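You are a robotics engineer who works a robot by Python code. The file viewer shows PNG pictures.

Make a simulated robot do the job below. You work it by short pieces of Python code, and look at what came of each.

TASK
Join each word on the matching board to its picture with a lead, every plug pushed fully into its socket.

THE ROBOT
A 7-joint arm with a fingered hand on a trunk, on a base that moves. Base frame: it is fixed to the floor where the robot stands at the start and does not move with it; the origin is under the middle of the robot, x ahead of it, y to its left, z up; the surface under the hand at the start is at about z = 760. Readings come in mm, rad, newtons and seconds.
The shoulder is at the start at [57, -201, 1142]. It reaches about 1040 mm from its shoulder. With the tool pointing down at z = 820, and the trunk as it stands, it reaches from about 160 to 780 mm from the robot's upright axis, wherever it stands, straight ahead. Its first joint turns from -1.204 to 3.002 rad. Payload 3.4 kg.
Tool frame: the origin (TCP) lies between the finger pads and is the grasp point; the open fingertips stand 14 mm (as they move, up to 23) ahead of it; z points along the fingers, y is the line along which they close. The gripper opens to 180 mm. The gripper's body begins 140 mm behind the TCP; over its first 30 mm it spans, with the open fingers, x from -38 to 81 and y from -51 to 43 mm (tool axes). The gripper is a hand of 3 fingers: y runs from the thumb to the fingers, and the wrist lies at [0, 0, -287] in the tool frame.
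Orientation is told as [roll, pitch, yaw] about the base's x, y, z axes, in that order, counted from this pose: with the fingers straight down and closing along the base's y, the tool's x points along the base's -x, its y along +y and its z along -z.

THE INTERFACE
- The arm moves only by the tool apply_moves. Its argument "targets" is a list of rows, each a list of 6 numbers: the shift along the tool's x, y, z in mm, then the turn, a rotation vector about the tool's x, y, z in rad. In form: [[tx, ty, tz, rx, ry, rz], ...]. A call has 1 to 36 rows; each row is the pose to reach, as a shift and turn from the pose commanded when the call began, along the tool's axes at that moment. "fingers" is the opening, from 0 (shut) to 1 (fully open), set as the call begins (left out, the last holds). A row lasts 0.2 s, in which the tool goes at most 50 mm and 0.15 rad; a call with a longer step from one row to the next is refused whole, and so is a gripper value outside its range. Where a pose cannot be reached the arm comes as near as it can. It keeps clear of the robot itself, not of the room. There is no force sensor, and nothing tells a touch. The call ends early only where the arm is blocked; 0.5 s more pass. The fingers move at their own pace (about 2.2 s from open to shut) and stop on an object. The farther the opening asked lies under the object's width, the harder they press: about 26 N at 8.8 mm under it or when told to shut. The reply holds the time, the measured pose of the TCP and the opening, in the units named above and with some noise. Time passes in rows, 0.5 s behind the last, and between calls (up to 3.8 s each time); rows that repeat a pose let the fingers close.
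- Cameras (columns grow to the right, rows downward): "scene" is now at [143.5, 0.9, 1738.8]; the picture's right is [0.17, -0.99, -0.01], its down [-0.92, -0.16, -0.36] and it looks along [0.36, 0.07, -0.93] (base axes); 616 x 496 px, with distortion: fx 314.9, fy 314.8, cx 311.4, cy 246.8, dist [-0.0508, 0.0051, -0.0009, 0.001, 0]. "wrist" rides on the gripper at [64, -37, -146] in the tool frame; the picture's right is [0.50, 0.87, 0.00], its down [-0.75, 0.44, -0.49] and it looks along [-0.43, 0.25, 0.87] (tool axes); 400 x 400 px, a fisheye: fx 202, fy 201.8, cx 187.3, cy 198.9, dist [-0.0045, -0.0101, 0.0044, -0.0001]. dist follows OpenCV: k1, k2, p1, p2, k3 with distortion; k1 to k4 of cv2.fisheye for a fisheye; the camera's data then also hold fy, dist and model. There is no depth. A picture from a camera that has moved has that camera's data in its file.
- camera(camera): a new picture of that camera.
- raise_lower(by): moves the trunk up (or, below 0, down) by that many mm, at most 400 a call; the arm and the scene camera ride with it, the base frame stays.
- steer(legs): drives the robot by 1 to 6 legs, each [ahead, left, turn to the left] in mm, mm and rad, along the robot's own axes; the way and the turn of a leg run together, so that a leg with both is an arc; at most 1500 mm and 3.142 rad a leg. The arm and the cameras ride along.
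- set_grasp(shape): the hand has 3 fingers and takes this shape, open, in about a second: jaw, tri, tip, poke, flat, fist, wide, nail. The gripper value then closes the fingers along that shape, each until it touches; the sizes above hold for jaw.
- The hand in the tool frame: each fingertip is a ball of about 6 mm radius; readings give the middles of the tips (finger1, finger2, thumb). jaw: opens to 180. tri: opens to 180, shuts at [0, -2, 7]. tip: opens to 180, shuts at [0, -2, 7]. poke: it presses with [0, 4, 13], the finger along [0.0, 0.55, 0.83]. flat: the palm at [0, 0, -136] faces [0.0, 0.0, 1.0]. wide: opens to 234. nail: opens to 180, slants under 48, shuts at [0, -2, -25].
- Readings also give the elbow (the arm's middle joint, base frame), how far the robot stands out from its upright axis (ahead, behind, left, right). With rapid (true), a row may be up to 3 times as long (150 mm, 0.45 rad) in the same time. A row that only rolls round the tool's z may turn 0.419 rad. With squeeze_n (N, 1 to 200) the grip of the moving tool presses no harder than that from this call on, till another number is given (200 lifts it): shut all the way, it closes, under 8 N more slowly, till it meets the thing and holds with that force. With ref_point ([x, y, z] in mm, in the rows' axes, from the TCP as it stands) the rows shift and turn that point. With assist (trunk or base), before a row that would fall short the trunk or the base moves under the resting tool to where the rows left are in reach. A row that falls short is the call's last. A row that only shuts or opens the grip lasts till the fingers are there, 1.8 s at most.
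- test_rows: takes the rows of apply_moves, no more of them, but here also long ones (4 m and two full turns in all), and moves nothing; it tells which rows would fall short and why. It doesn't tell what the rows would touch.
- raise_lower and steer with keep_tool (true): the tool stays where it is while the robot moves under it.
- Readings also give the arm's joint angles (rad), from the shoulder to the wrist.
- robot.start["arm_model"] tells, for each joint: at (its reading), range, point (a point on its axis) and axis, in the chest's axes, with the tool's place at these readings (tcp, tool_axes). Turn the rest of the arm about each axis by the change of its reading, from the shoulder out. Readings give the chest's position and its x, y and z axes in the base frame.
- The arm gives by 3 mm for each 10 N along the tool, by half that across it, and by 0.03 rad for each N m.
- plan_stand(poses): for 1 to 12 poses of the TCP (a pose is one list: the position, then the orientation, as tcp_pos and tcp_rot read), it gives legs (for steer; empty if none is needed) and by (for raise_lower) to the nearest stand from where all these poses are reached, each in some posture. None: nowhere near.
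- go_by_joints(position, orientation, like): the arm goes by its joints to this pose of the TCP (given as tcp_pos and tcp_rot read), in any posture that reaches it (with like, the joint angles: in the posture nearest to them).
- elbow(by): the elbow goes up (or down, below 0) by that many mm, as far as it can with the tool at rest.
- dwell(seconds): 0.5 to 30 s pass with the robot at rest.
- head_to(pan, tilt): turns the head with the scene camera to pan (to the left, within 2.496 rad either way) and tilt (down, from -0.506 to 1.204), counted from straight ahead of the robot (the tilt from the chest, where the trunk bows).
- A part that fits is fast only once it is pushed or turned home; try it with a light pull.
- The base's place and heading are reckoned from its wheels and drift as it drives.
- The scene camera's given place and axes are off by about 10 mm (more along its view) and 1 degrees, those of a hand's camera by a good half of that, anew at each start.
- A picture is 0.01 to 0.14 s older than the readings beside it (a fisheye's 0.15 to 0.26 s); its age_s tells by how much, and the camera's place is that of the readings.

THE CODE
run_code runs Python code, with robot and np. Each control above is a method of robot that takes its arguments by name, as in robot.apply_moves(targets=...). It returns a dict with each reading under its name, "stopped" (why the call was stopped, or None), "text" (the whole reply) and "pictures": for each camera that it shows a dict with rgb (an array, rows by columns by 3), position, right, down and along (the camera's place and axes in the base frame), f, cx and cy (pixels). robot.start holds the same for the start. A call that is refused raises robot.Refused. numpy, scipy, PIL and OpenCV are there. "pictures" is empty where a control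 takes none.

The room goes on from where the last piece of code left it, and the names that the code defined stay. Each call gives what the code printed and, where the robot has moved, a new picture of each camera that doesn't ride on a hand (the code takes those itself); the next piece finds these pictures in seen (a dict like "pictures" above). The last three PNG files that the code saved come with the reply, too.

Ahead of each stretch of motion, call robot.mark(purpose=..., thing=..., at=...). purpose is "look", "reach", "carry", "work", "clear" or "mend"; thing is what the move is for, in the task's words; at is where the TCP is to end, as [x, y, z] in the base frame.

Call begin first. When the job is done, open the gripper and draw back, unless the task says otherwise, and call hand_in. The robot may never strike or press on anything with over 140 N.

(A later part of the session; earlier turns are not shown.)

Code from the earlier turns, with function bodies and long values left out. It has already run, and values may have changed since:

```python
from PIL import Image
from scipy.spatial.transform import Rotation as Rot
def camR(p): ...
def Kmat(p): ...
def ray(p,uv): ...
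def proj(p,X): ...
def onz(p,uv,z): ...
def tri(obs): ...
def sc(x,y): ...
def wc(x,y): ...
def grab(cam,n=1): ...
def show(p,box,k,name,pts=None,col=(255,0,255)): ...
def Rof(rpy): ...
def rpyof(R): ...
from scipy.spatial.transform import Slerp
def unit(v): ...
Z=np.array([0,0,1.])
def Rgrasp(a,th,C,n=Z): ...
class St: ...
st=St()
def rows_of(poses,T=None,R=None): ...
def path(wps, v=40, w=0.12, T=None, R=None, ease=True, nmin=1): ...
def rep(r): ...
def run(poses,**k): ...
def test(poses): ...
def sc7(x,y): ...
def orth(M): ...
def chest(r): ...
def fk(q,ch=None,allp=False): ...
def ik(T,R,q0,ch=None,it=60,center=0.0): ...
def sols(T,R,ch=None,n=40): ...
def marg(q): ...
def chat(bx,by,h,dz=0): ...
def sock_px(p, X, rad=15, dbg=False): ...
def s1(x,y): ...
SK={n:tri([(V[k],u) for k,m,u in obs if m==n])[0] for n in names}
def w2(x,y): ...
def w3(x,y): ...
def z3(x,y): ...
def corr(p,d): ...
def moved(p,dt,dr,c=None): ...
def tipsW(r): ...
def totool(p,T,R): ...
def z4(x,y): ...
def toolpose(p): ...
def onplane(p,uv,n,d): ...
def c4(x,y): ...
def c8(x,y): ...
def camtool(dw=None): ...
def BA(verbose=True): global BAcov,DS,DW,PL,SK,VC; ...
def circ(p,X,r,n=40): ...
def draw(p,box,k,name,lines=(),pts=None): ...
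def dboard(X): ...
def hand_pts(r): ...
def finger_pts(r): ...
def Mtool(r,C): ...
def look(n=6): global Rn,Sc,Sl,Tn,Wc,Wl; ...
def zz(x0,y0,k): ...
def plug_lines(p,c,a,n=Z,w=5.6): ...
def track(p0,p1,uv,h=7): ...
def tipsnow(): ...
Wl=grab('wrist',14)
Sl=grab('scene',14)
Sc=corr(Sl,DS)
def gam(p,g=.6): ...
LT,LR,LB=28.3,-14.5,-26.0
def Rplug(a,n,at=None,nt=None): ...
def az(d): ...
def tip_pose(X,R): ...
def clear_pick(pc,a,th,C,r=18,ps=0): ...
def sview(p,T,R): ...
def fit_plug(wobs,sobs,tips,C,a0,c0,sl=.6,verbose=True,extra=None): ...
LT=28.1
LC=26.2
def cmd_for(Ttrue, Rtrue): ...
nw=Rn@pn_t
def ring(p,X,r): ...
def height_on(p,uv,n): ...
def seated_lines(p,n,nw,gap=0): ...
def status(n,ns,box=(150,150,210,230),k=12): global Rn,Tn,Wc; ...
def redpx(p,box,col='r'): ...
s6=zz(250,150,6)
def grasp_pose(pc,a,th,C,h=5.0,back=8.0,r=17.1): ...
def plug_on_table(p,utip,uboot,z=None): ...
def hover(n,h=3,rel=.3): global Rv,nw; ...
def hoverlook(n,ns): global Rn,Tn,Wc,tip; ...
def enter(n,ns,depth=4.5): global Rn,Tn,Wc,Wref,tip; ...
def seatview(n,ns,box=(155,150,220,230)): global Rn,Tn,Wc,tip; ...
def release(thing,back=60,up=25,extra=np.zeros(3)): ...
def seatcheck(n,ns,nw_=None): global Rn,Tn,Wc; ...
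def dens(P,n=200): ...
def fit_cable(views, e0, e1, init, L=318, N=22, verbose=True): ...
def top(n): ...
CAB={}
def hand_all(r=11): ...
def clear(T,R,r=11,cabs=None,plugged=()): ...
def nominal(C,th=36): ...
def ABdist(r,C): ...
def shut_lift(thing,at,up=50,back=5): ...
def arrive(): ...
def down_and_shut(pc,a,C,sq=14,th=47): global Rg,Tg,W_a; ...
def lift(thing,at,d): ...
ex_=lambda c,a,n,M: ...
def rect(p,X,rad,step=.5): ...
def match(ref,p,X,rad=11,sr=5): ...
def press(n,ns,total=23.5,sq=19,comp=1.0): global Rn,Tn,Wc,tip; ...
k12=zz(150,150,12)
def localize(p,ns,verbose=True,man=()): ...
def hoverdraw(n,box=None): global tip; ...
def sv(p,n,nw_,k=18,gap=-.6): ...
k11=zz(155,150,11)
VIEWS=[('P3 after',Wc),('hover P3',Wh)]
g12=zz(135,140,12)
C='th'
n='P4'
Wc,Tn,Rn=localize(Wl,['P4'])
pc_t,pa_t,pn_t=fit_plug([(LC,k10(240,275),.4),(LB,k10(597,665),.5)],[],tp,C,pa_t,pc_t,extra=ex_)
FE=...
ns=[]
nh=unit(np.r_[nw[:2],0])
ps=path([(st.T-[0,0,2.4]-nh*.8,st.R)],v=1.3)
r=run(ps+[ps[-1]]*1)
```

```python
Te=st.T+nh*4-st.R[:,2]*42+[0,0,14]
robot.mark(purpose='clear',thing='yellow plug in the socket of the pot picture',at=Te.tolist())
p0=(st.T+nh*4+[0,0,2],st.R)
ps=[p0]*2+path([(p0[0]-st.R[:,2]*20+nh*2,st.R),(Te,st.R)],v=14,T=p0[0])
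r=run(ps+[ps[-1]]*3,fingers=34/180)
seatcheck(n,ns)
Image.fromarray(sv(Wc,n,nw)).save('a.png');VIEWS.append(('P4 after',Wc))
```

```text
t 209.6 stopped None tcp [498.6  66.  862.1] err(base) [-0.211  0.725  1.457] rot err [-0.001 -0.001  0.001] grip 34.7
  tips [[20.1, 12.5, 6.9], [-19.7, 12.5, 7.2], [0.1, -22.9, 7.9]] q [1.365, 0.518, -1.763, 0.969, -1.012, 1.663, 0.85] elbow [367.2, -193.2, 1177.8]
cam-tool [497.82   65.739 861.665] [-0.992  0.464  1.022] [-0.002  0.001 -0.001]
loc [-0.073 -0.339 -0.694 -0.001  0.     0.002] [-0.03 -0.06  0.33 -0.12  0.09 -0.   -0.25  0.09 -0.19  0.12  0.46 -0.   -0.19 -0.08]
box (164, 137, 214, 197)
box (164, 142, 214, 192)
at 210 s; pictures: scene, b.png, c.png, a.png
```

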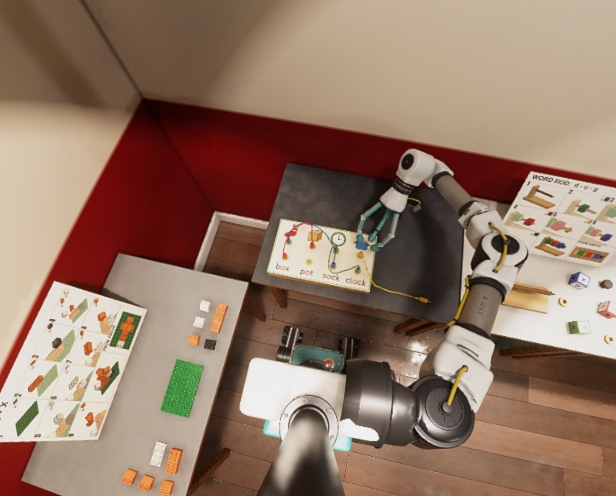

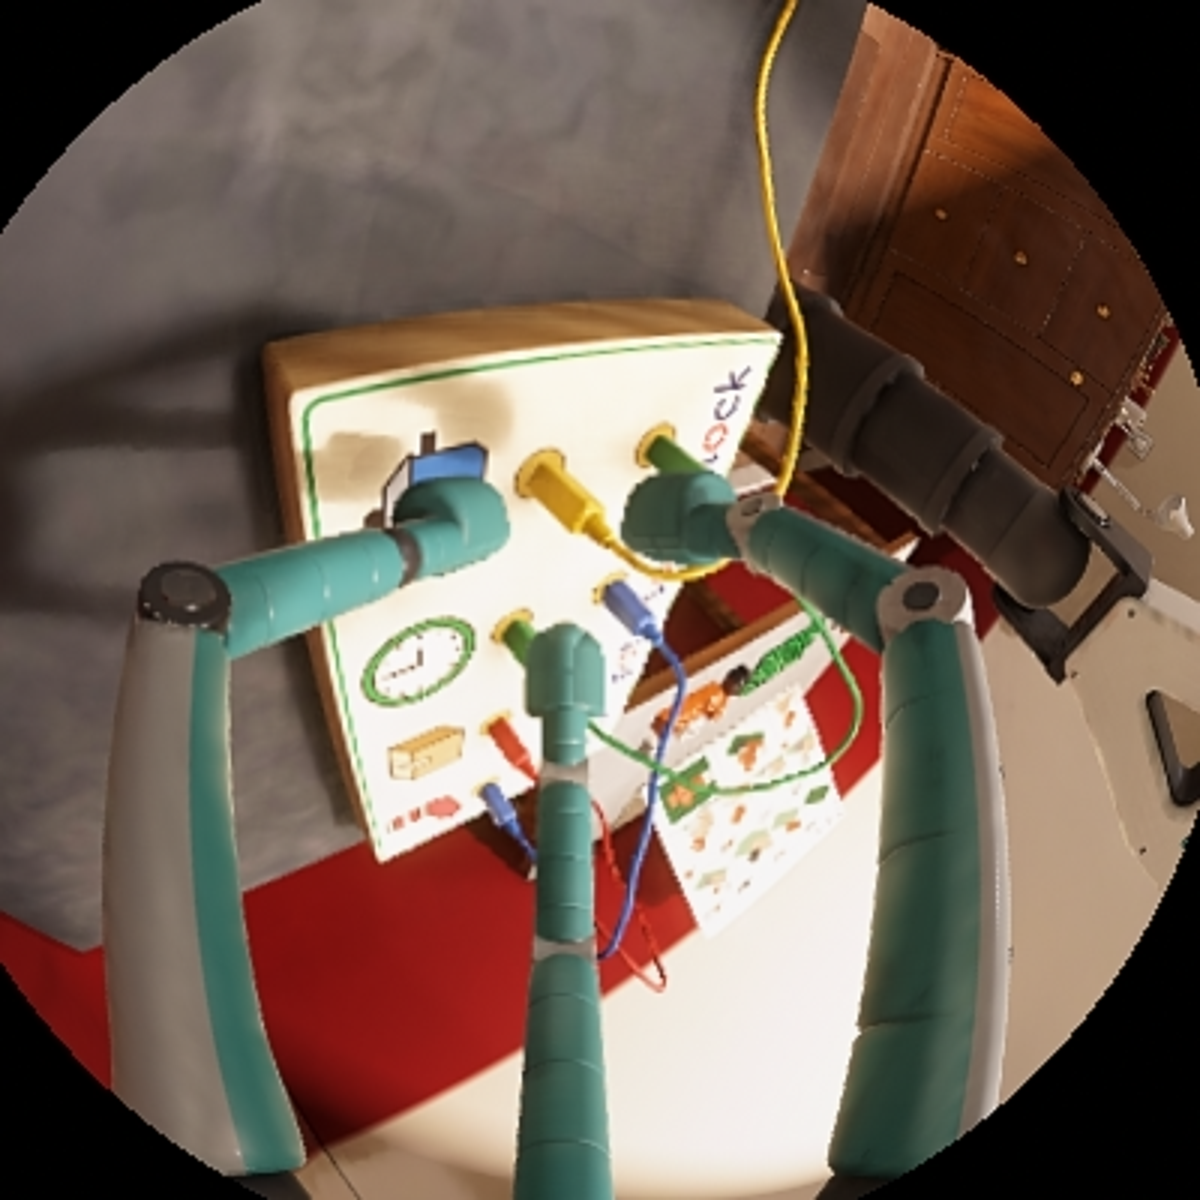

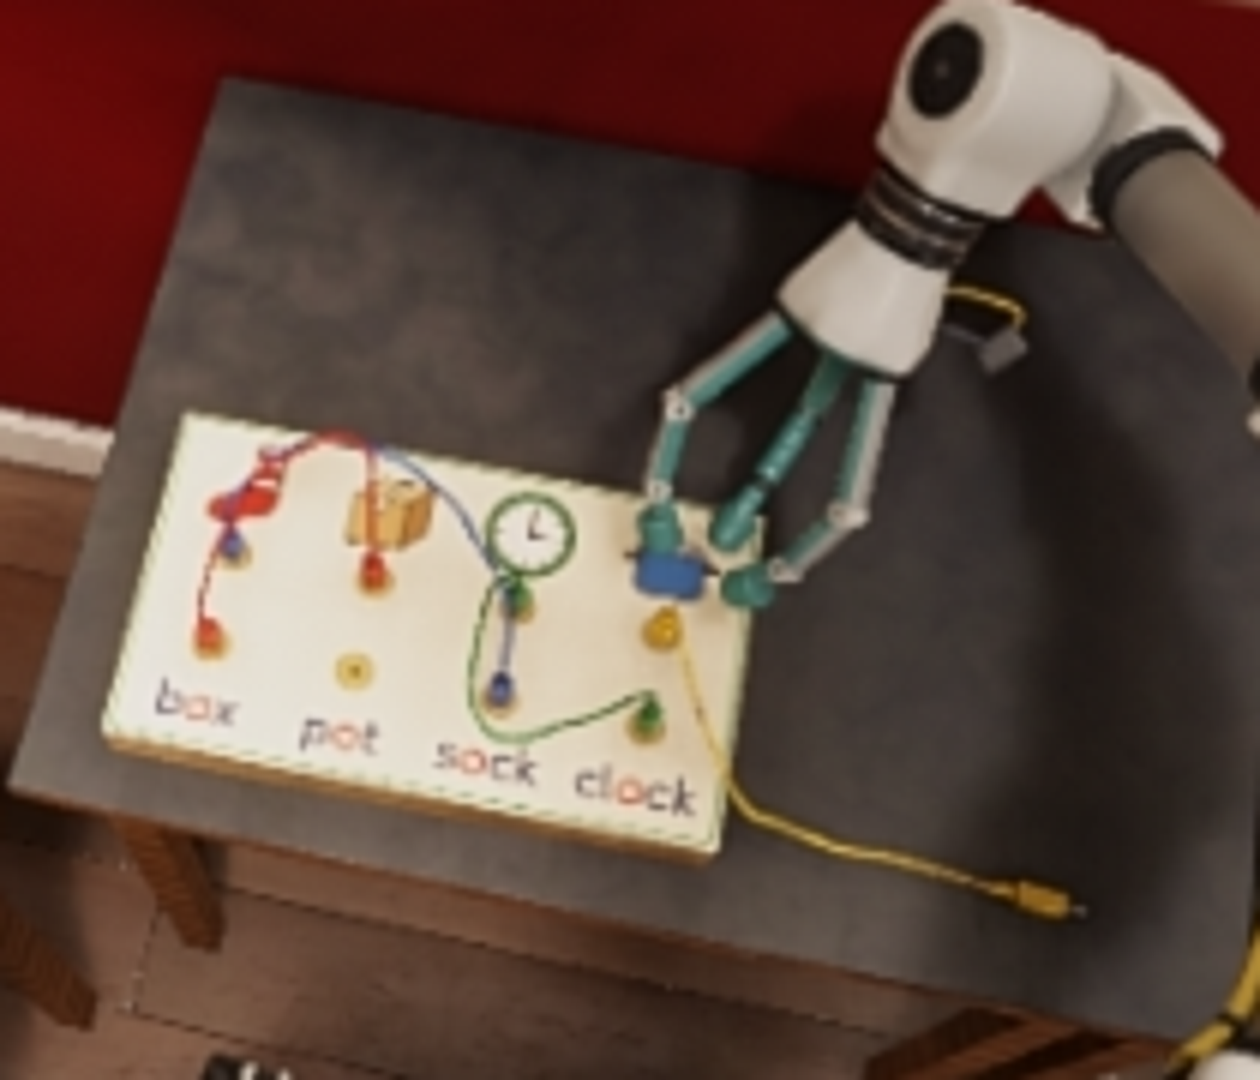

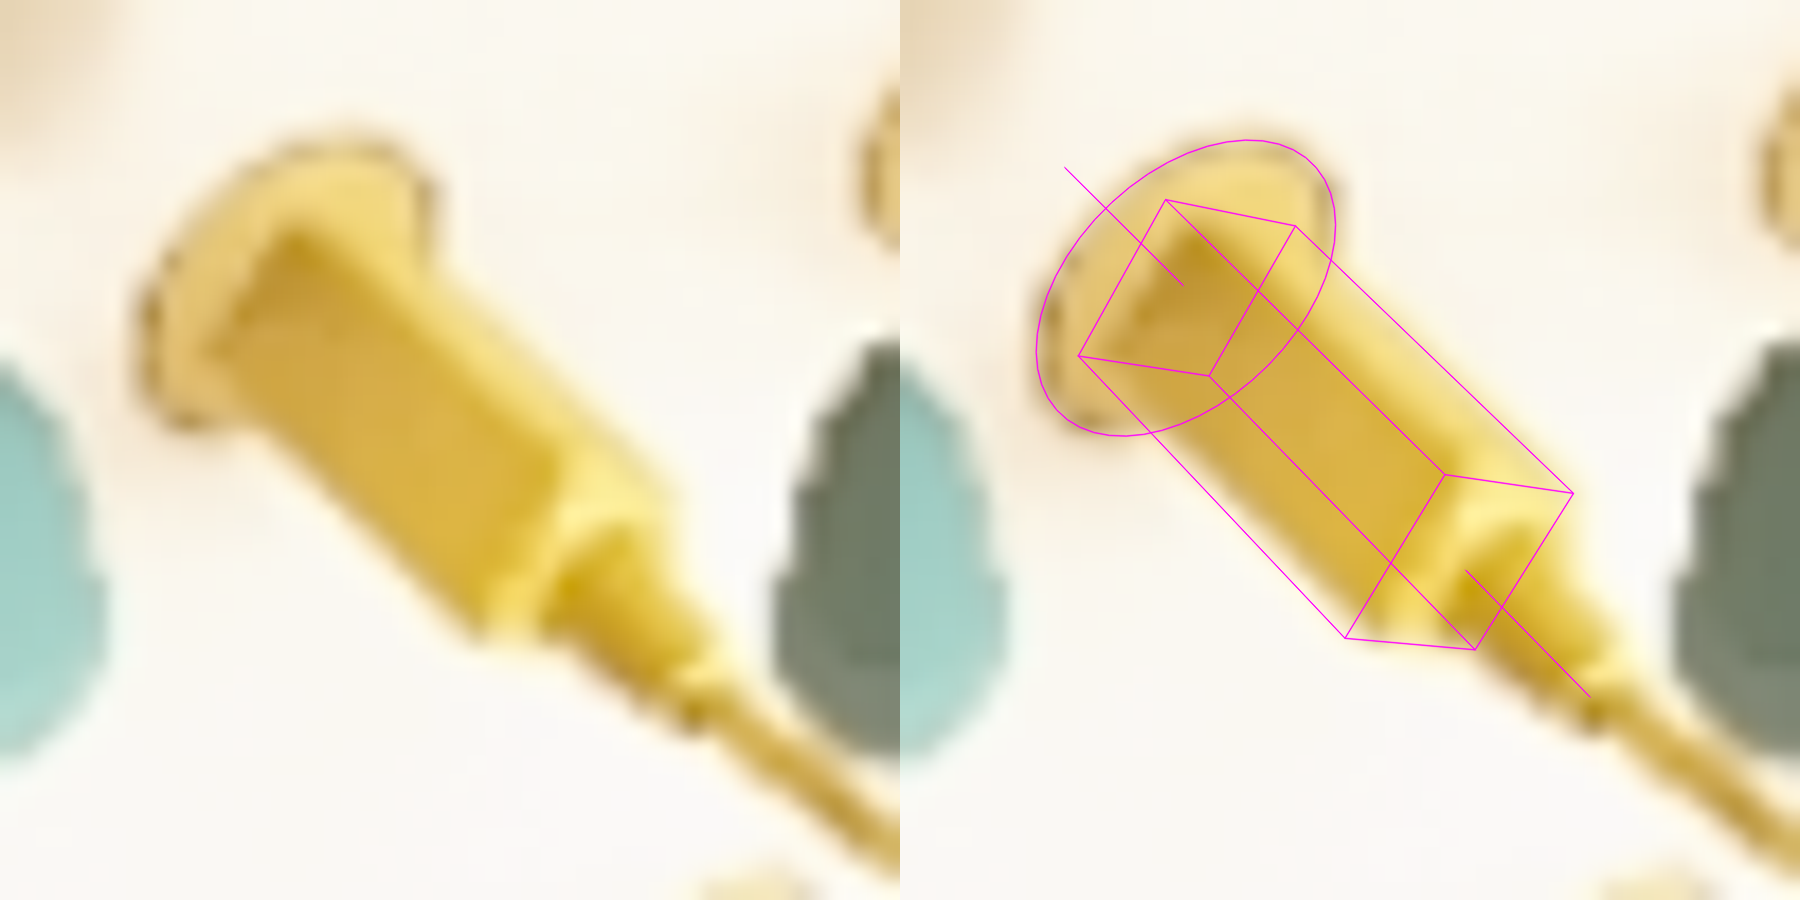

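```python
pl=['W1','P2','W3','P1','P3','W4','P4']
show(Sl,(405,285,440,315),28,'a.png')
pc,a=plug_on_table(Sc,s6(1087,913),s6(997,890))
Uw=[w3(*u) for u in [(622,552),(650,571),(680,576),(715,567),(785,485),(797,430),(803,370),(797,315),(780,255),(767,190),(760,120),(768,65),(788,10)]]
Us=[s6(*u) for u in [(682,640),(692,690),(715,755),(745,812),(790,835),(840,853),(890,860),(950,879)]]
init=np.array([SK['P4']+[0,0,40],(455,75,875),(420,55,860),(385,25,815),(365,-30,780),(362,-80,770),pc-26*a])
CAB['y']=fit_cable([(Wc,Uw,1.),(Sc,Us,.5)],top('P4'),(pc-26*a,-a),init)
ch=chest(r);q0=np.array(r['joint angles'])
keep=(pc_t,pa_t,pn_t)
for Cn in ('f1','th'):
    Tg,Rg=grasp_pose(pc,a,47,Cn);print(Cn,'turn',np.degrees(Rot.from_matrix(st.R.T@Rg).magnitude()).round(),clear(Tg,Rg,17,plugged=pl),clear_pick(pc,a,47,Cn))
    q=q0.copy()
    for T,R in path([(Tg+[0,0,24],Rg)]): q,e=ik(T,R,q,ch)
    print(' pick',q.round(2),round(e,4))
    pc_t,pa_t,pn_t=nominal(Cn,36);Rv=Rplug(-Z,az(188))
    for T,R in path([tip_pose((400,190,955),Rv)],T=Tg,R=Rg): q,e=ik(T,R,q,ch,center=.03)
    print(' top',q.round(2),round(e,4))
    for T,R in path([tip_pose(SK['W2']+[0,0,-22],Rv)],T=T,R=R): q,e=ik(T,R,q,ch,center=.03)
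    print(' W2',q.round(2),round(e,4))
pc_t,pa_t,pn_t=keep
```

```text
plug [ 349.665 -153.793  767.672] az -95.1 len 52.2
rms 0.45
[[ 463.   84.  840.]
 [ 458.   85.  854.]
 [ 447.   83.  865.]
 [ 433.   77.  868.]
 [ 419.   72.  866.]
 [ 406.   66.  861.]
 [ 394.   59.  854.]
 [ 384.   51.  846.]
 [ 374.   43.  837.]
 [ 366.   34.  828.]
 [ 360.   24.  818.]
 [ 357.   13.  807.]
 [ 357.    2.  798.]
 [ 357.  -11.  789.]
 [ 357.  -24.  781.]
 [ 357.  -38.  774.]
 [ 358.  -52.  769.]
 [ 359.  -67.  766.]
 [ 358.  -83.  765.]
 [ 356.  -98.  764.]
 [ 354. -113.  766.]
 [ 352. -128.  768.]]
f1 turn 75.0 {'r': 194, 'b': 121, 'g': 74, 'y': 13, 'W1': 279, 'P2': 221, 'W3': 144, 'P1': 290, 'P3': 162, 'W4': 88, 'P4': 115} 91.6
 pick [ 1.55  0.63 -2.23  1.92 -1.94  1.7   0.98] 0.0
 top [ 1.55  0.39 -1.54  2.43 -2.19  1.79  2.86] 0.0
 W2 [ 1.09  0.28 -1.66  2.15 -2.74  1.73  2.7 ] 0.0
th turn 104.0 {'r': 194, 'b': 121, 'g': 74, 'y': 13, 'W1': 279, 'P2': 221, 'W3': 144, 'P1': 290, 'P3': 162, 'W4': 88, 'P4': 115} 91.6
 pick [ 1.41  0.71 -2.02  1.93 -2.05  1.84  3.  ] 0.0038
 top [ 0.12 -0.1  -0.48  2.51 -2.86  2.01  3.  ] 0.8277
 W2 [-0.44 -0.23 -0.47  2.51 -2.86  1.48  3.  ] 0.9848
at 210 s; pictures: a.png
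```

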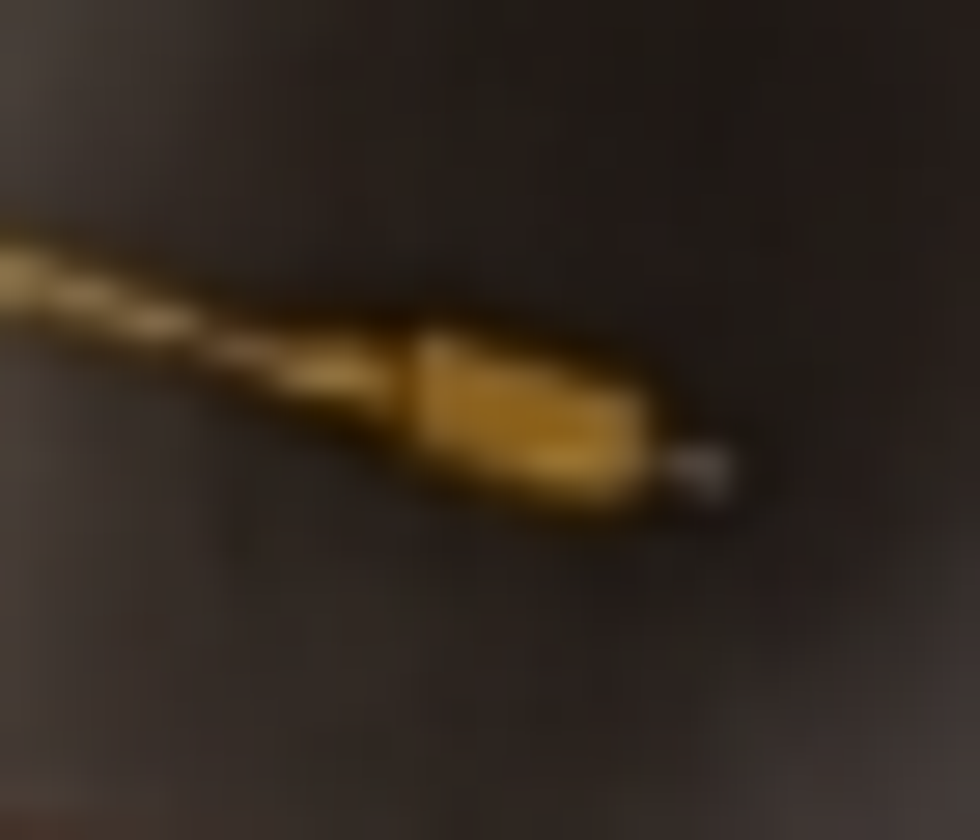

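```python
FE_P4=FE;FE=[]
z28=zz(405,285,28);pc,a=plug_on_table(Sc,z28(738,478),z28(262,366))
C='f1';Tg,Rg=grasp_pose(pc,a,47,C)
sl_=Slerp([0,1],Rot.from_matrix(np.array([st.R,Rg])))
wps=[(np.array([470,-20,872.]),sl_(.3).as_matrix()),(Tg+[30,10,58],sl_(.93).as_matrix()),(Tg+[0,0,24]-5*a,Rg)]
ps=path(wps,v=40)
cl=[min(clear(T,R,20,plugged=pl).values()) for T,R in ps];print(cl)
t=test(ps)
if 'every row' in t['text'] and min(cl)>15:
    robot.mark(purpose='reach',thing='yellow lead, second plug',at=Tg.tolist())
    r=run(ps+[ps[-1]]*4,fingers=22/180);look(8)
    draw(gam(Wl),(135,140,215,220),12,'a.png',plug_lines(Wc,pc,a));show(Wl,(0,0,400,400),3,'b.png')
```

```text
plug [ 349.981 -150.748  767.672] az -94.0 len 59.0
[26, 33, 49, 62, 71, 81, 88, 91, 80, 67, 51, 30, 20]
every row is in reach
fingertips at the last pose, as now bent (base frame): [[349.0, -160.0, 813.0], [330.0, -133.0, 789.0], [371.0, -136.0, 789.0]]
t 213.1 stopped None tcp [ 351.5 -136.2  801.2] err(base) [ 0.626  1.751 -0.569] rot err [ 0.007  0.004 -0.002] grip 22.2
  tips [[15.2, 9.3, 6.0], [-14.6, 9.2, 7.3], [-0.1, -17.4, 7.3]] q [1.52, 0.616, -2.185, 1.915, -1.951, 1.731, 0.974] elbow [352.3, -228.6, 1221.5]
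cam-tool [ 351.767 -137.273  801.16 ] [ 0.893  0.679 -0.61 ] [ 0.006  0.003 -0.002]
at 213 s; pictures: scene, a.png, b.png
```

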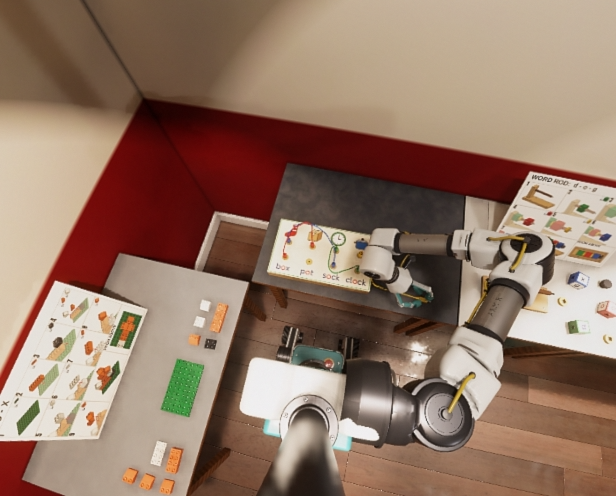

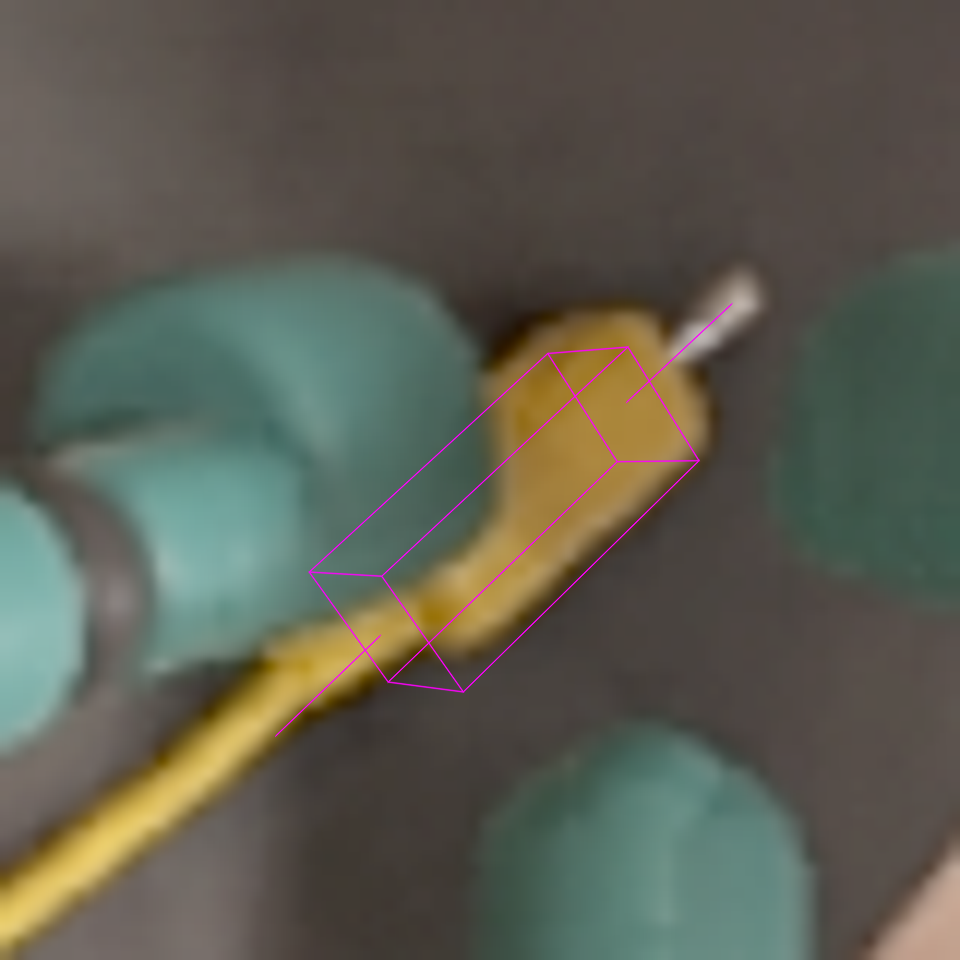

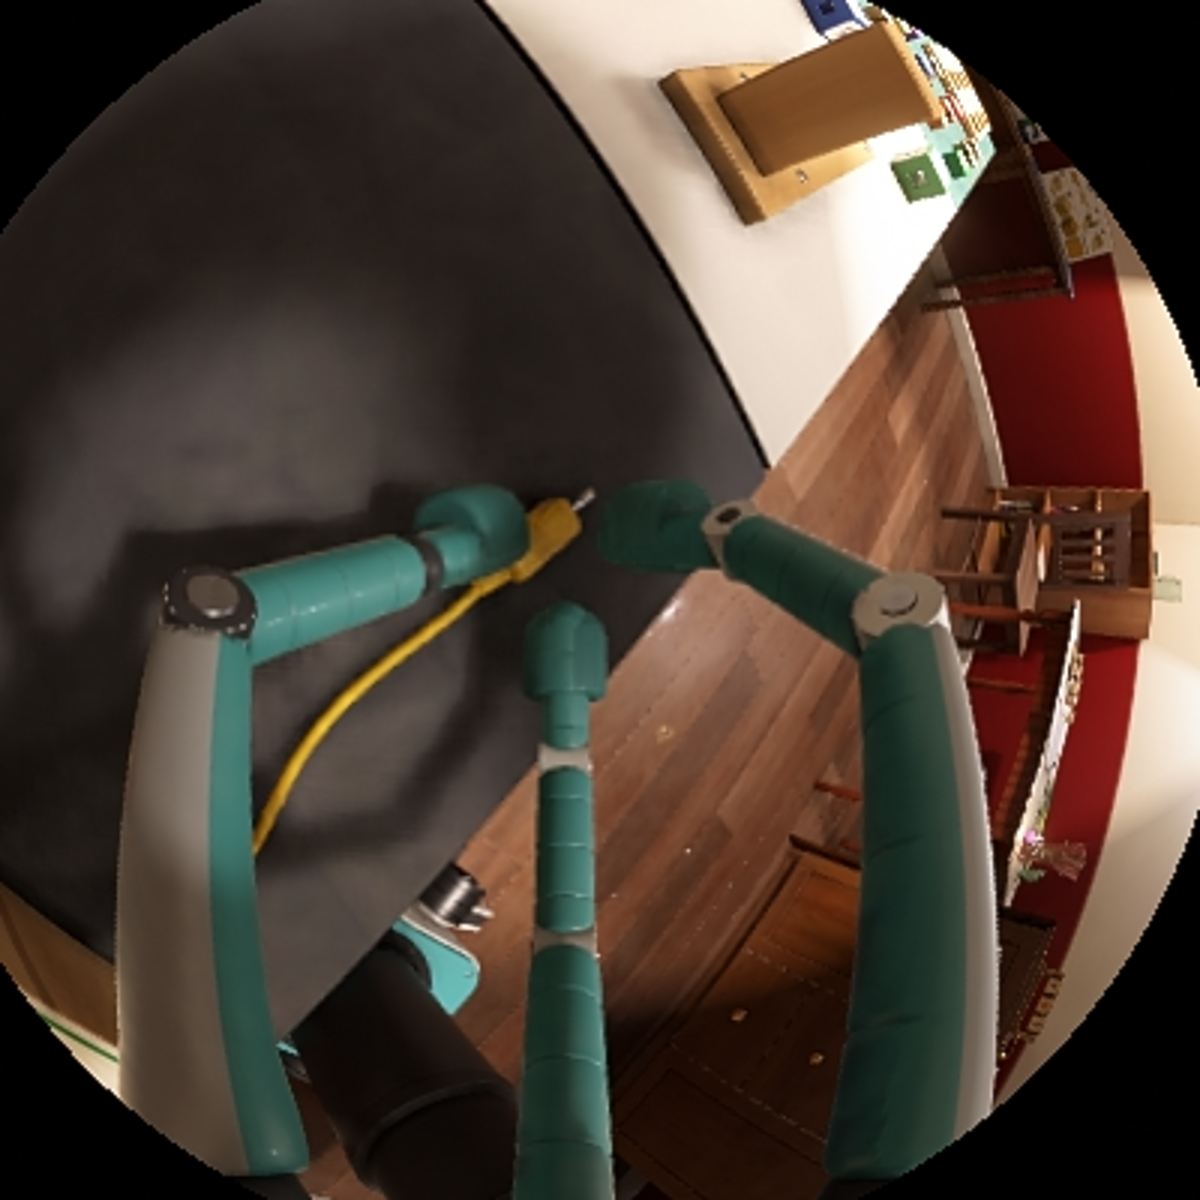

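```python
pc,a=plug_on_table(Wc,g12(755,282),g12(283,688))
r=down_and_shut(pc,a,C)
```

```text
plug [ 350.985 -153.526  767.672] az -96.5 len 54.7
t 214.6 stopped None tcp [ 352.8 -145.5  778.4] err(base) [0.935 0.248 0.631] rot err [-0.003  0.002  0.002] grip 22.2
  tips [[15.2, 9.3, 6.0], [-14.6, 9.2, 7.3], [-0.1, -17.4, 7.3]] q [1.494, 0.609, -2.208, 1.859, -1.953, 1.695, 0.984] elbow [352.8, -225.7, 1208.0]
cam-tool [ 350.547 -145.734  776.398] [-1.318  0.014 -1.371] [-0.001  0.003  0.001]
t 216.6 stopped None tcp [ 352.8 -145.4  778.3] err(base) [0.935 0.348 1.531] rot err [-0.005  0.005  0.001] grip 14.0
  tips [[4.7, 2.7, 6.1], [-10.4, 7.1, 6.2], [0.6, -11.1, 5.5]] q [1.492, 0.606, -2.208, 1.854, -1.953, 1.698, 0.983] elbow [354.7, -225.5, 1212.1]
AB 21.277452855076426
cam-tool [ 351.399 -145.382  777.602] [-0.465  0.366  0.833] [-0.003  0.004  0.001]
[[ 350.507 -153.459   15.196]
 [ 340.059 -144.386    7.719]
 [ 361.211 -146.578    8.438]] [[  5.      3.955   5.567]
 [-10.152   7.849   6.085]
 [  0.158 -10.553   5.831]]
at 217 s; pictures: scene, a.png
```

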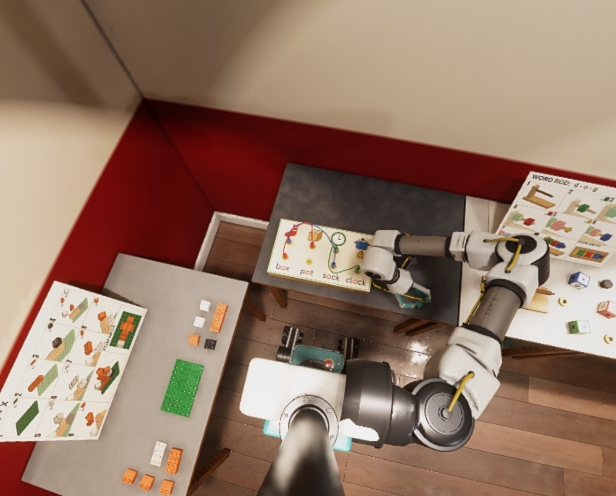

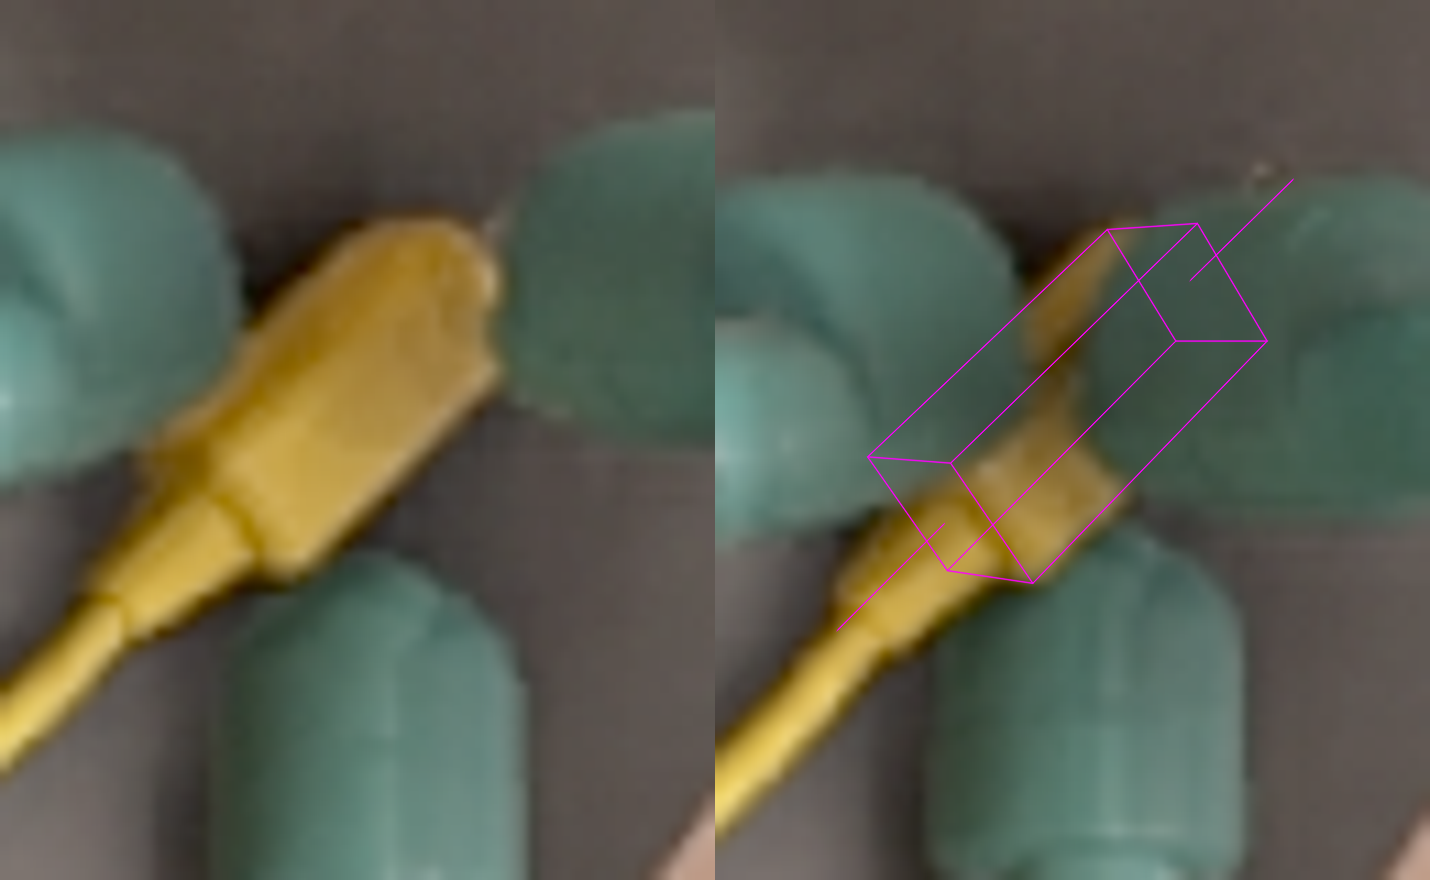

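```python
r=lift('yellow lead, second plug to the word pot', SK['W2']+[0,0,40], np.array([5,18,62.]))
pc_t,pa_t,pn_t=nominal(C,36)
Image.fromarray(np.hstack([show(gam(Wl),(150,150,225,230),12,None),draw(gam(Wl),(150,150,225,230),12,None,plug_lines(camtool(),pc_t,pa_t,pn_t))])).save('a.png')
```

```text
t 219.2 stopped None tcp [ 356.5 -128.8  839.6] err(base) [-0.365 -1.052  0.831] rot err [0.002 0.006 0.002] grip 13.7
  tips [[0.9, 0.7, 5.7], [-11.1, 6.1, 6.0], [0.6, -11.1, 5.5]] q [1.588, 0.621, -2.152, 1.941, -1.866, 1.784, 0.981] elbow [356.3, -232.9, 1244.2]
AB 20.80817147180405
cam-tool [ 355.767 -129.692  837.827] [-1.097 -1.944 -0.943] [0.    0.005 0.002]
[[  0.911   0.966   4.973]
 [-11.002   6.341   6.062]
 [  0.158 -10.553   5.831]]
at 219 s; pictures: scene, a.png
```

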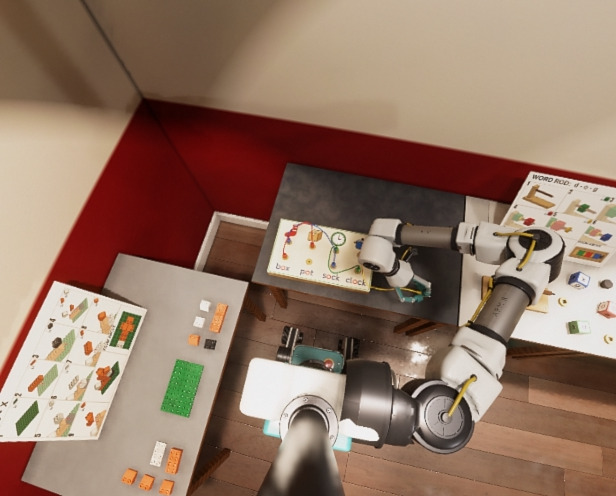

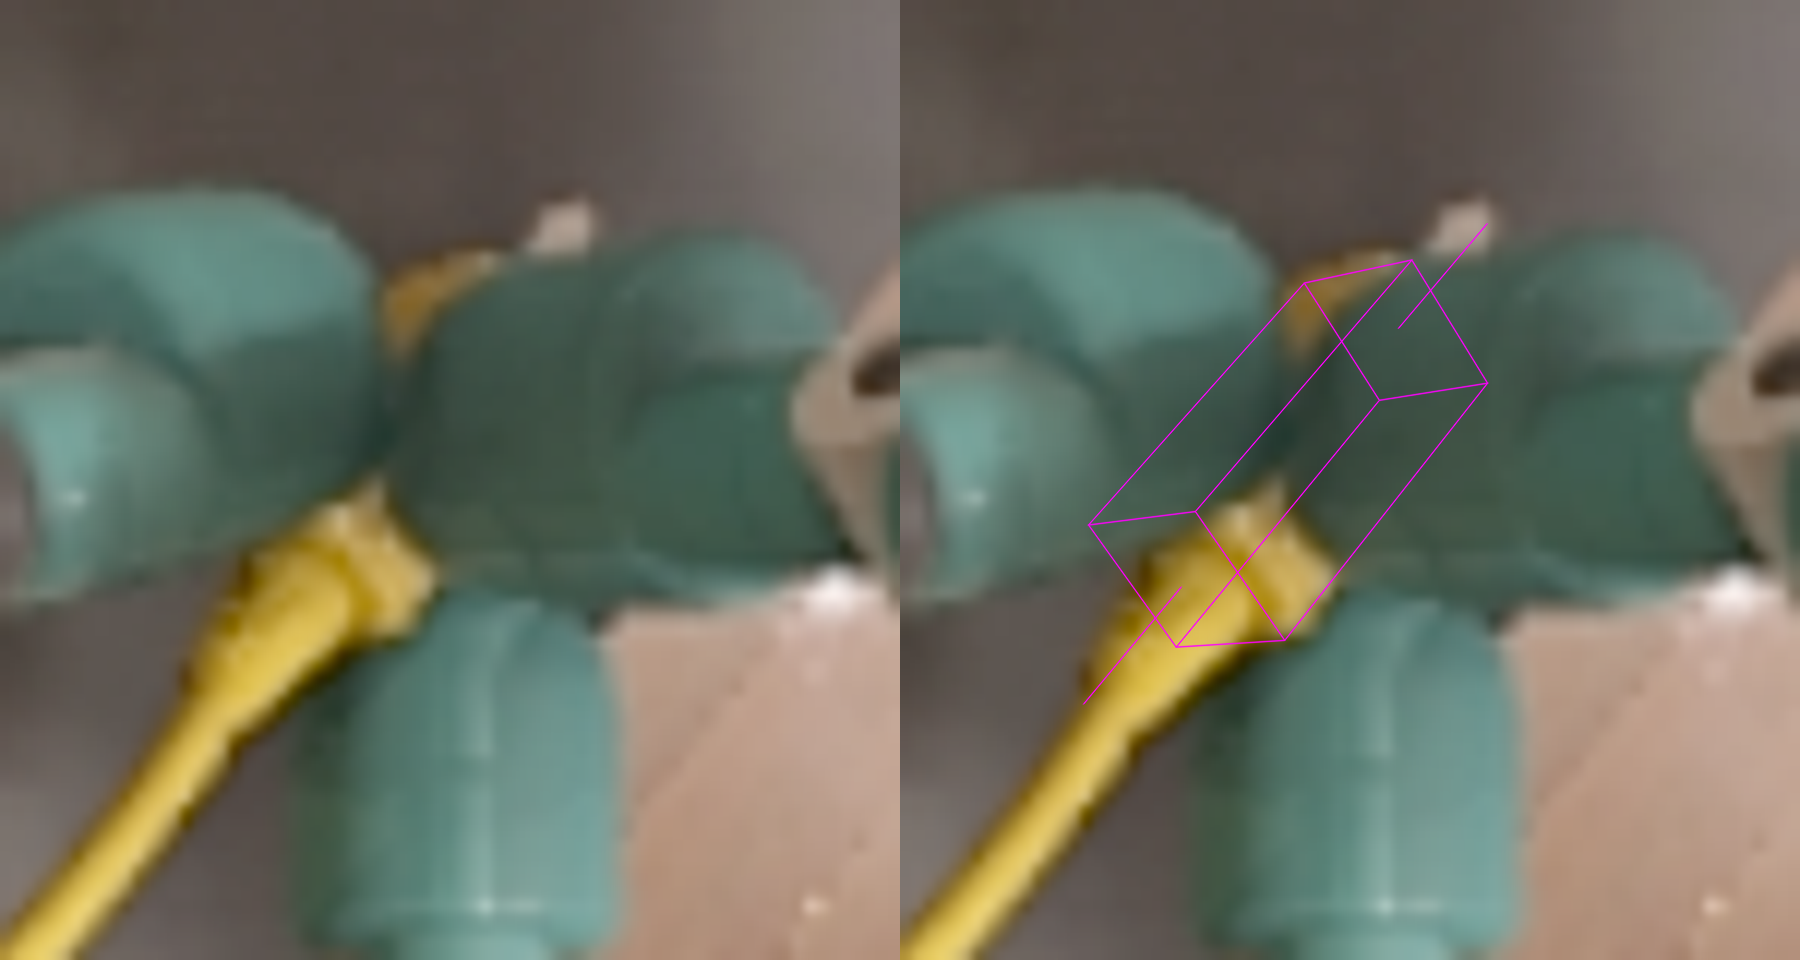

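```python
tp=(np.array(r['fingertips'])+tipsnow())/2
pc_t,pa_t,pn_t=fit_plug([(LC,k12(568,226),.4),(LB,k12(218,708),.5)],[],tp,C,pa_t,pc_t,extra=ex_)
n='W2'
def Rtilt(A,d):
    d=np.radians(d);return Rplug(az(A)*np.cos(d)-Z*np.sin(d),az(A)*np.sin(d)+Z*np.cos(d))
print('tip now',st.T+st.R@(pc_t+LT*pa_t),st.R@pa_t)
cabs={k:CAB[k] for k in 'rbg'}
def plan(Af=188):
    Rv=Rtilt(Af,90)
    return [tip_pose((345,-50,900),Rtilt(240,28)),tip_pose((355,70,955),Rtilt(210,48)),tip_pose((382,180,962),Rtilt(195,68)),tip_pose((403,255,925),Rtilt(Af,86)),tip_pose((409,268,860),Rv),tip_pose(SK[n]+[0,3,18],Rv)]
ps=path(plan(),v=32,w=.1);ch=chest(r);q=np.array(r['joint angles'])
for T,R in ps:
    q,e=ik(T,R,q,ch,center=.03);tipp=T+R@(pc_t+LT*pa_t);boot=T+R@(pc_t+LB*pa_t)
    dt=min(np.linalg.norm(dens(X,80)-tipp,axis=1).min() for X in cabs.values())
    print(tipp.round(),'tipclr',round(dt),'span',round(np.linalg.norm(boot-top('P4')[0])),min(clear(T,R,cabs=cabs,plugged=pl).items(),key=lambda x:x[1]),q.round(2),round(e,3))
t=test(ps+[tip_pose(SK[n]+[0,0,-22],Rtilt(188,90))])
```

```text
c [-3.882 -2.235 15.394] a [0.488 0.242 0.838] theta 33.0 skew -3.2 tip [ 9.84   4.579 38.95 ] sd [0.547 0.42  1.013] res [-0.   0.   0.1  0.1  0.  -0.2 -0.6  0.2]
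pinch along,up -8.7 4.1 C along,up -5.3 10.2 AB 20.5
tip now [ 353.939 -162.107  817.656] [-0.075 -0.967 -0.242]
[ 353. -150.  827.] tipclr 242 span 210 ('g', 110) [ 1.62  0.62 -2.15  1.93 -1.81  1.76  1.  ] 0.0
[ 350. -127.  846.] tipclr 219 span 192 ('g', 118) [ 1.66  0.62 -2.12  1.92 -1.71  1.74  1.03] 0.0
[ 349. -105.  864.] tipclr 199 span 177 ('g', 122) [ 1.7   0.62 -2.09  1.91 -1.62  1.73  1.06] 0.0
[347. -83. 880.] tipclr 182 span 167 ('g', 114) [ 1.72  0.63 -2.06  1.89 -1.53  1.72  1.09] 0.0
[346. -61. 893.] tipclr 166 span 160 ('g', 110) [ 1.74  0.64 -2.03  1.88 -1.46  1.7   1.13] 0.0
[345. -41. 905.] tipclr 152 span 156 ('g', 107) [ 1.76  0.65 -2.    1.87 -1.4   1.68  1.18] 0.0
[346. -22. 916.] tipclr 141 span 155 ('g', 104) [ 1.77  0.67 -1.97  1.89 -1.37  1.66  1.26] 0.0
[347.  -4. 927.] tipclr 130 span 157 ('g', 101) [ 1.78  0.68 -1.94  1.91 -1.35  1.63  1.34] 0.0
[348.  13. 936.] tipclr 120 span 161 ('g', 97) [ 1.79  0.7  -1.9   1.92 -1.33  1.61  1.43] 0.0
[350.  31. 945.] tipclr 110 span 165 ('g', 92) [ 1.8   0.72 -1.87  1.94 -1.32  1.57  1.51] 0.0
[352.  49. 951.] tipclr 98 span 170 ('g', 87) [ 1.79  0.72 -1.83  1.96 -1.32  1.54  1.61] 0.0
[355.  70. 955.] tipclr 85 span 173 ('g', 80) [ 1.79  0.73 -1.8   1.98 -1.33  1.5   1.71] 0.0
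[360.  93. 957.] tipclr 69 span 178 ('g', 74) [ 1.79  0.71 -1.77  2.03 -1.37  1.45  1.83] 0.0
[366. 118. 959.] tipclr 56 span 185 ('g', 66) [ 1.8   0.68 -1.75  2.06 -1.42  1.41  1.96] 0.0
[373. 143. 961.] tipclr 49 span 194 ('g', 59) [ 1.8   0.64 -1.73  2.09 -1.49  1.37  2.1 ] 0.0
[379. 168. 962.] tipclr 34 span 204 ('g', 54) [ 1.81  0.58 -1.72  2.12 -1.56  1.35  2.25] 0.0
[385. 192. 961.] tipclr 30 span 215 ('g', 48) [ 1.81  0.52 -1.7   2.15 -1.66  1.34  2.4 ] 0.0
[392. 218. 953.] tipclr 39 span 223 ('g', 46) [ 1.78  0.43 -1.68  2.18 -1.78  1.38  2.56] 0.0
[398. 241. 940.] tipclr 55 span 228 ('g', 50) [ 1.7   0.35 -1.65  2.2  -1.94  1.46  2.7 ] 0.0
[403. 255. 924.] tipclr 68 span 228 ('r', 52) [ 1.59  0.29 -1.62  2.22 -2.11  1.58  2.79] 0.0
[406. 264. 897.] tipclr 71 span 219 ('r', 46) [ 1.46  0.27 -1.6   2.22 -2.25  1.64  2.77] 0.0
[409. 268. 863.] tipclr 62 span 207 ('g', 34) [ 1.34  0.27 -1.61  2.21 -2.41  1.68  2.73] 0.0
[409. 264. 833.] tipclr 59 span 194 ('g', 16) [ 1.24  0.3  -1.61  2.2  -2.52  1.67  2.68] 0.0
[409. 260. 818.] tipclr 62 span 187 ('g', 6) [ 1.18  0.32 -1.6   2.2  -2.57  1.67  2.65] 0.0
every row is in reach
fingertips at the last pose, as now bent (base frame): [[398.0, 254.0, 811.0], [403.0, 266.0, 815.0], [407.0, 246.0, 814.0]]
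at 219 s; pictures: scene
```

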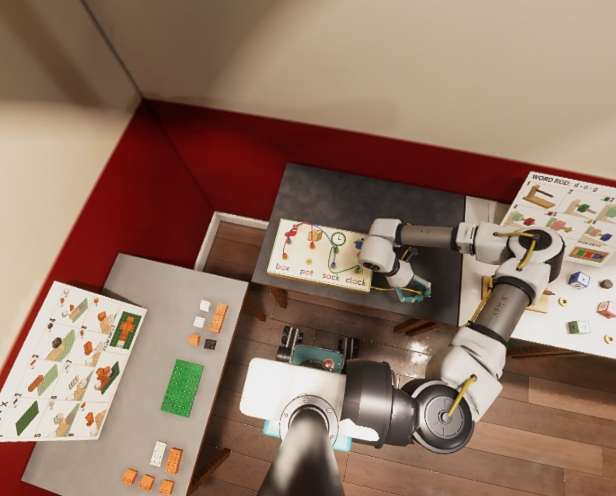

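```python
def plan(Af=186):
    Rv=Rtilt(Af,90)
    return [tip_pose((342,-120,925),Rtilt(250,20)),tip_pose((325,-20,980),Rtilt(228,32)),tip_pose((335,95,990),Rtilt(206,48)),tip_pose((378,190,970),Rtilt(193,68)),tip_pose((403,255,922),Rtilt(Af,86)),tip_pose((409,268,860),Rv),tip_pose(SK[n]+[0,3,18],Rv)]
ps=path(plan(),v=30,w=.1);q=np.array(r['joint angles'])
for T,R in ps:
    q,e=ik(T,R,q,ch,center=.03);tipp=T+R@(pc_t+LT*pa_t);boot=T+R@(pc_t+LB*pa_t)
    dt=min(np.linalg.norm(dens(X,80)-tipp,axis=1).min() for X in cabs.values())
    print(tipp.round(),'tipclr',round(dt),'span',round(np.linalg.norm(boot-top('P4')[0])),min(clear(T,R,cabs=cabs,plugged=pl).items(),key=lambda x:x[1]),q.round(2),round(e,3))
t=test(ps+[tip_pose(SK[n]+[0,0,-22],Rtilt(186,90))]);print(len(ps))
```

```text
[ 353. -159.  834.] tipclr 250 span 218 ('g', 118) [ 1.63  0.64 -2.16  1.95 -1.81  1.77  0.98] 0.0
[ 350. -151.  864.] tipclr 243 span 215 ('g', 139) [ 1.71  0.66 -2.15  1.95 -1.71  1.77  0.97] 0.0
[ 347. -140.  892.] tipclr 238 span 214 ('g', 160) [ 1.77  0.67 -2.14  1.95 -1.62  1.78  0.98] 0.0
[ 344. -127.  915.] tipclr 233 span 214 ('g', 164) [ 1.82  0.67 -2.13  1.94 -1.53  1.78  0.98] 0.0
[ 340. -113.  933.] tipclr 227 span 214 ('g', 165) [ 1.85  0.68 -2.11  1.93 -1.45  1.78  1.02] 0.0
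[336. -93. 948.] tipclr 217 span 213 ('g', 165) [ 1.88  0.7  -2.08  1.93 -1.38  1.77  1.08] 0.0
[331. -70. 962.] tipclr 205 span 213 ('g', 163) [ 1.9   0.7  -2.05  1.93 -1.32  1.75  1.16] 0.0
[327. -46. 973.] tipclr 192 span 213 ('g', 158) [ 1.91  0.7  -2.02  1.94 -1.26  1.73  1.24] 0.0
[325. -22. 980.] tipclr 177 span 212 ('g', 149) [ 1.91  0.7  -1.98  1.94 -1.22  1.7   1.32] 0.0
[325.   1. 983.] tipclr 161 span 211 ('g', 138) [ 1.91  0.71 -1.94  1.95 -1.21  1.66  1.42] 0.0
[327.  25. 987.] tipclr 144 span 210 ('g', 126) [ 1.9   0.7  -1.91  1.97 -1.2   1.62  1.52] 0.0
[329.  48. 989.] tipclr 127 span 211 ('g', 114) [ 1.89  0.7  -1.87  1.98 -1.2   1.58  1.62] 0.0
[332.  72. 990.] tipclr 110 span 213 ('g', 104) [ 1.89  0.69 -1.84  2.   -1.21  1.53  1.73] 0.0
[335.  95. 990.] tipclr 94 span 215 ('g', 95) [ 1.88  0.68 -1.81  2.02 -1.24  1.48  1.84] 0.0
[343. 118. 988.] tipclr 77 span 216 ('g', 85) [ 1.88  0.65 -1.78  2.05 -1.29  1.43  1.96] 0.0
[353. 140. 983.] tipclr 62 span 217 ('g', 77) [ 1.88  0.62 -1.77  2.08 -1.36  1.39  2.08] 0.0
[365. 163. 978.] tipclr 48 span 218 ('g', 70) [ 1.87  0.58 -1.75  2.1  -1.44  1.35  2.2 ] 0.0
[375. 184. 972.] tipclr 39 span 220 ('g', 60) [ 1.86  0.53 -1.74  2.12 -1.54  1.32  2.34] 0.0
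[384. 205. 964.] tipclr 37 span 224 ('g', 53) [ 1.85  0.47 -1.73  2.15 -1.65  1.33  2.49] 0.0
[391. 226. 952.] tipclr 45 span 227 ('g', 50) [ 1.8   0.39 -1.7   2.17 -1.8   1.38  2.65] 0.0
[398. 245. 936.] tipclr 59 span 228 ('g', 52) [ 1.7   0.32 -1.66  2.19 -1.96  1.48  2.77] 0.0
[404. 257. 918.] tipclr 70 span 225 ('r', 51) [ 1.57  0.27 -1.62  2.21 -2.14  1.61  2.83] 0.0
[407. 264. 890.] tipclr 69 span 216 ('r', 45) [ 1.44  0.25 -1.6   2.2  -2.28  1.67  2.8 ] 0.0
[409. 268. 860.] tipclr 61 span 206 ('g', 33) [ 1.32  0.26 -1.61  2.2  -2.43  1.71  2.76] 0.0
[409. 264. 832.] tipclr 59 span 194 ('g', 16) [ 1.23  0.28 -1.61  2.19 -2.52  1.7   2.71] 0.0
[409. 260. 818.] tipclr 62 span 187 ('g', 6) [ 1.17  0.31 -1.6   2.19 -2.57  1.7   2.68] 0.0
every row is in reach
fingertips at the last pose, as now bent (base frame): [[398.0, 255.0, 811.0], [404.0, 266.0, 815.0], [406.0, 246.0, 814.0]]
26
at 219 s; pictures: scene
```

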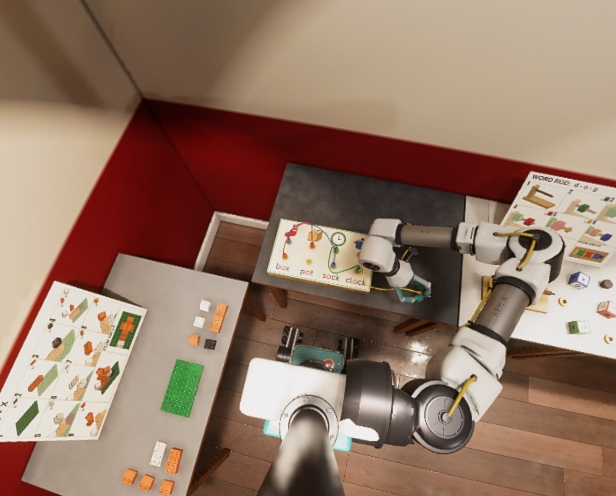

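```python
wps=plan()
ps=path(wps[:3],v=30,w=.1)
r=run(ps);print('AB',ABdist(r,C));look(3)
show(Sl,(250,150,460,330),6,'c.png');show(Wl,(0,0,400,400),3,'b.png')
```

```text
t 222.8 stopped None tcp [ 349.6  101.8 1027.7] err(base) [-1.03   0.471  0.951] rot err [ 0.005  0.002 -0.004] grip 13.0
  tips [[0.9, 0.7, 5.7], [-11.1, 6.1, 6.0], [0.6, -11.1, 5.5]] q [1.869, 0.67, -1.792, 2.023, -1.237, 1.489, 1.859] elbow [339.7, -244.1, 1343.0]
AB 20.80817147180405
cam-tool [ 349.875  100.821 1025.547] [-0.756 -0.508 -1.202] [ 0.004  0.    -0.001]
at 223 s; pictures: scene, c.png, b.png
```

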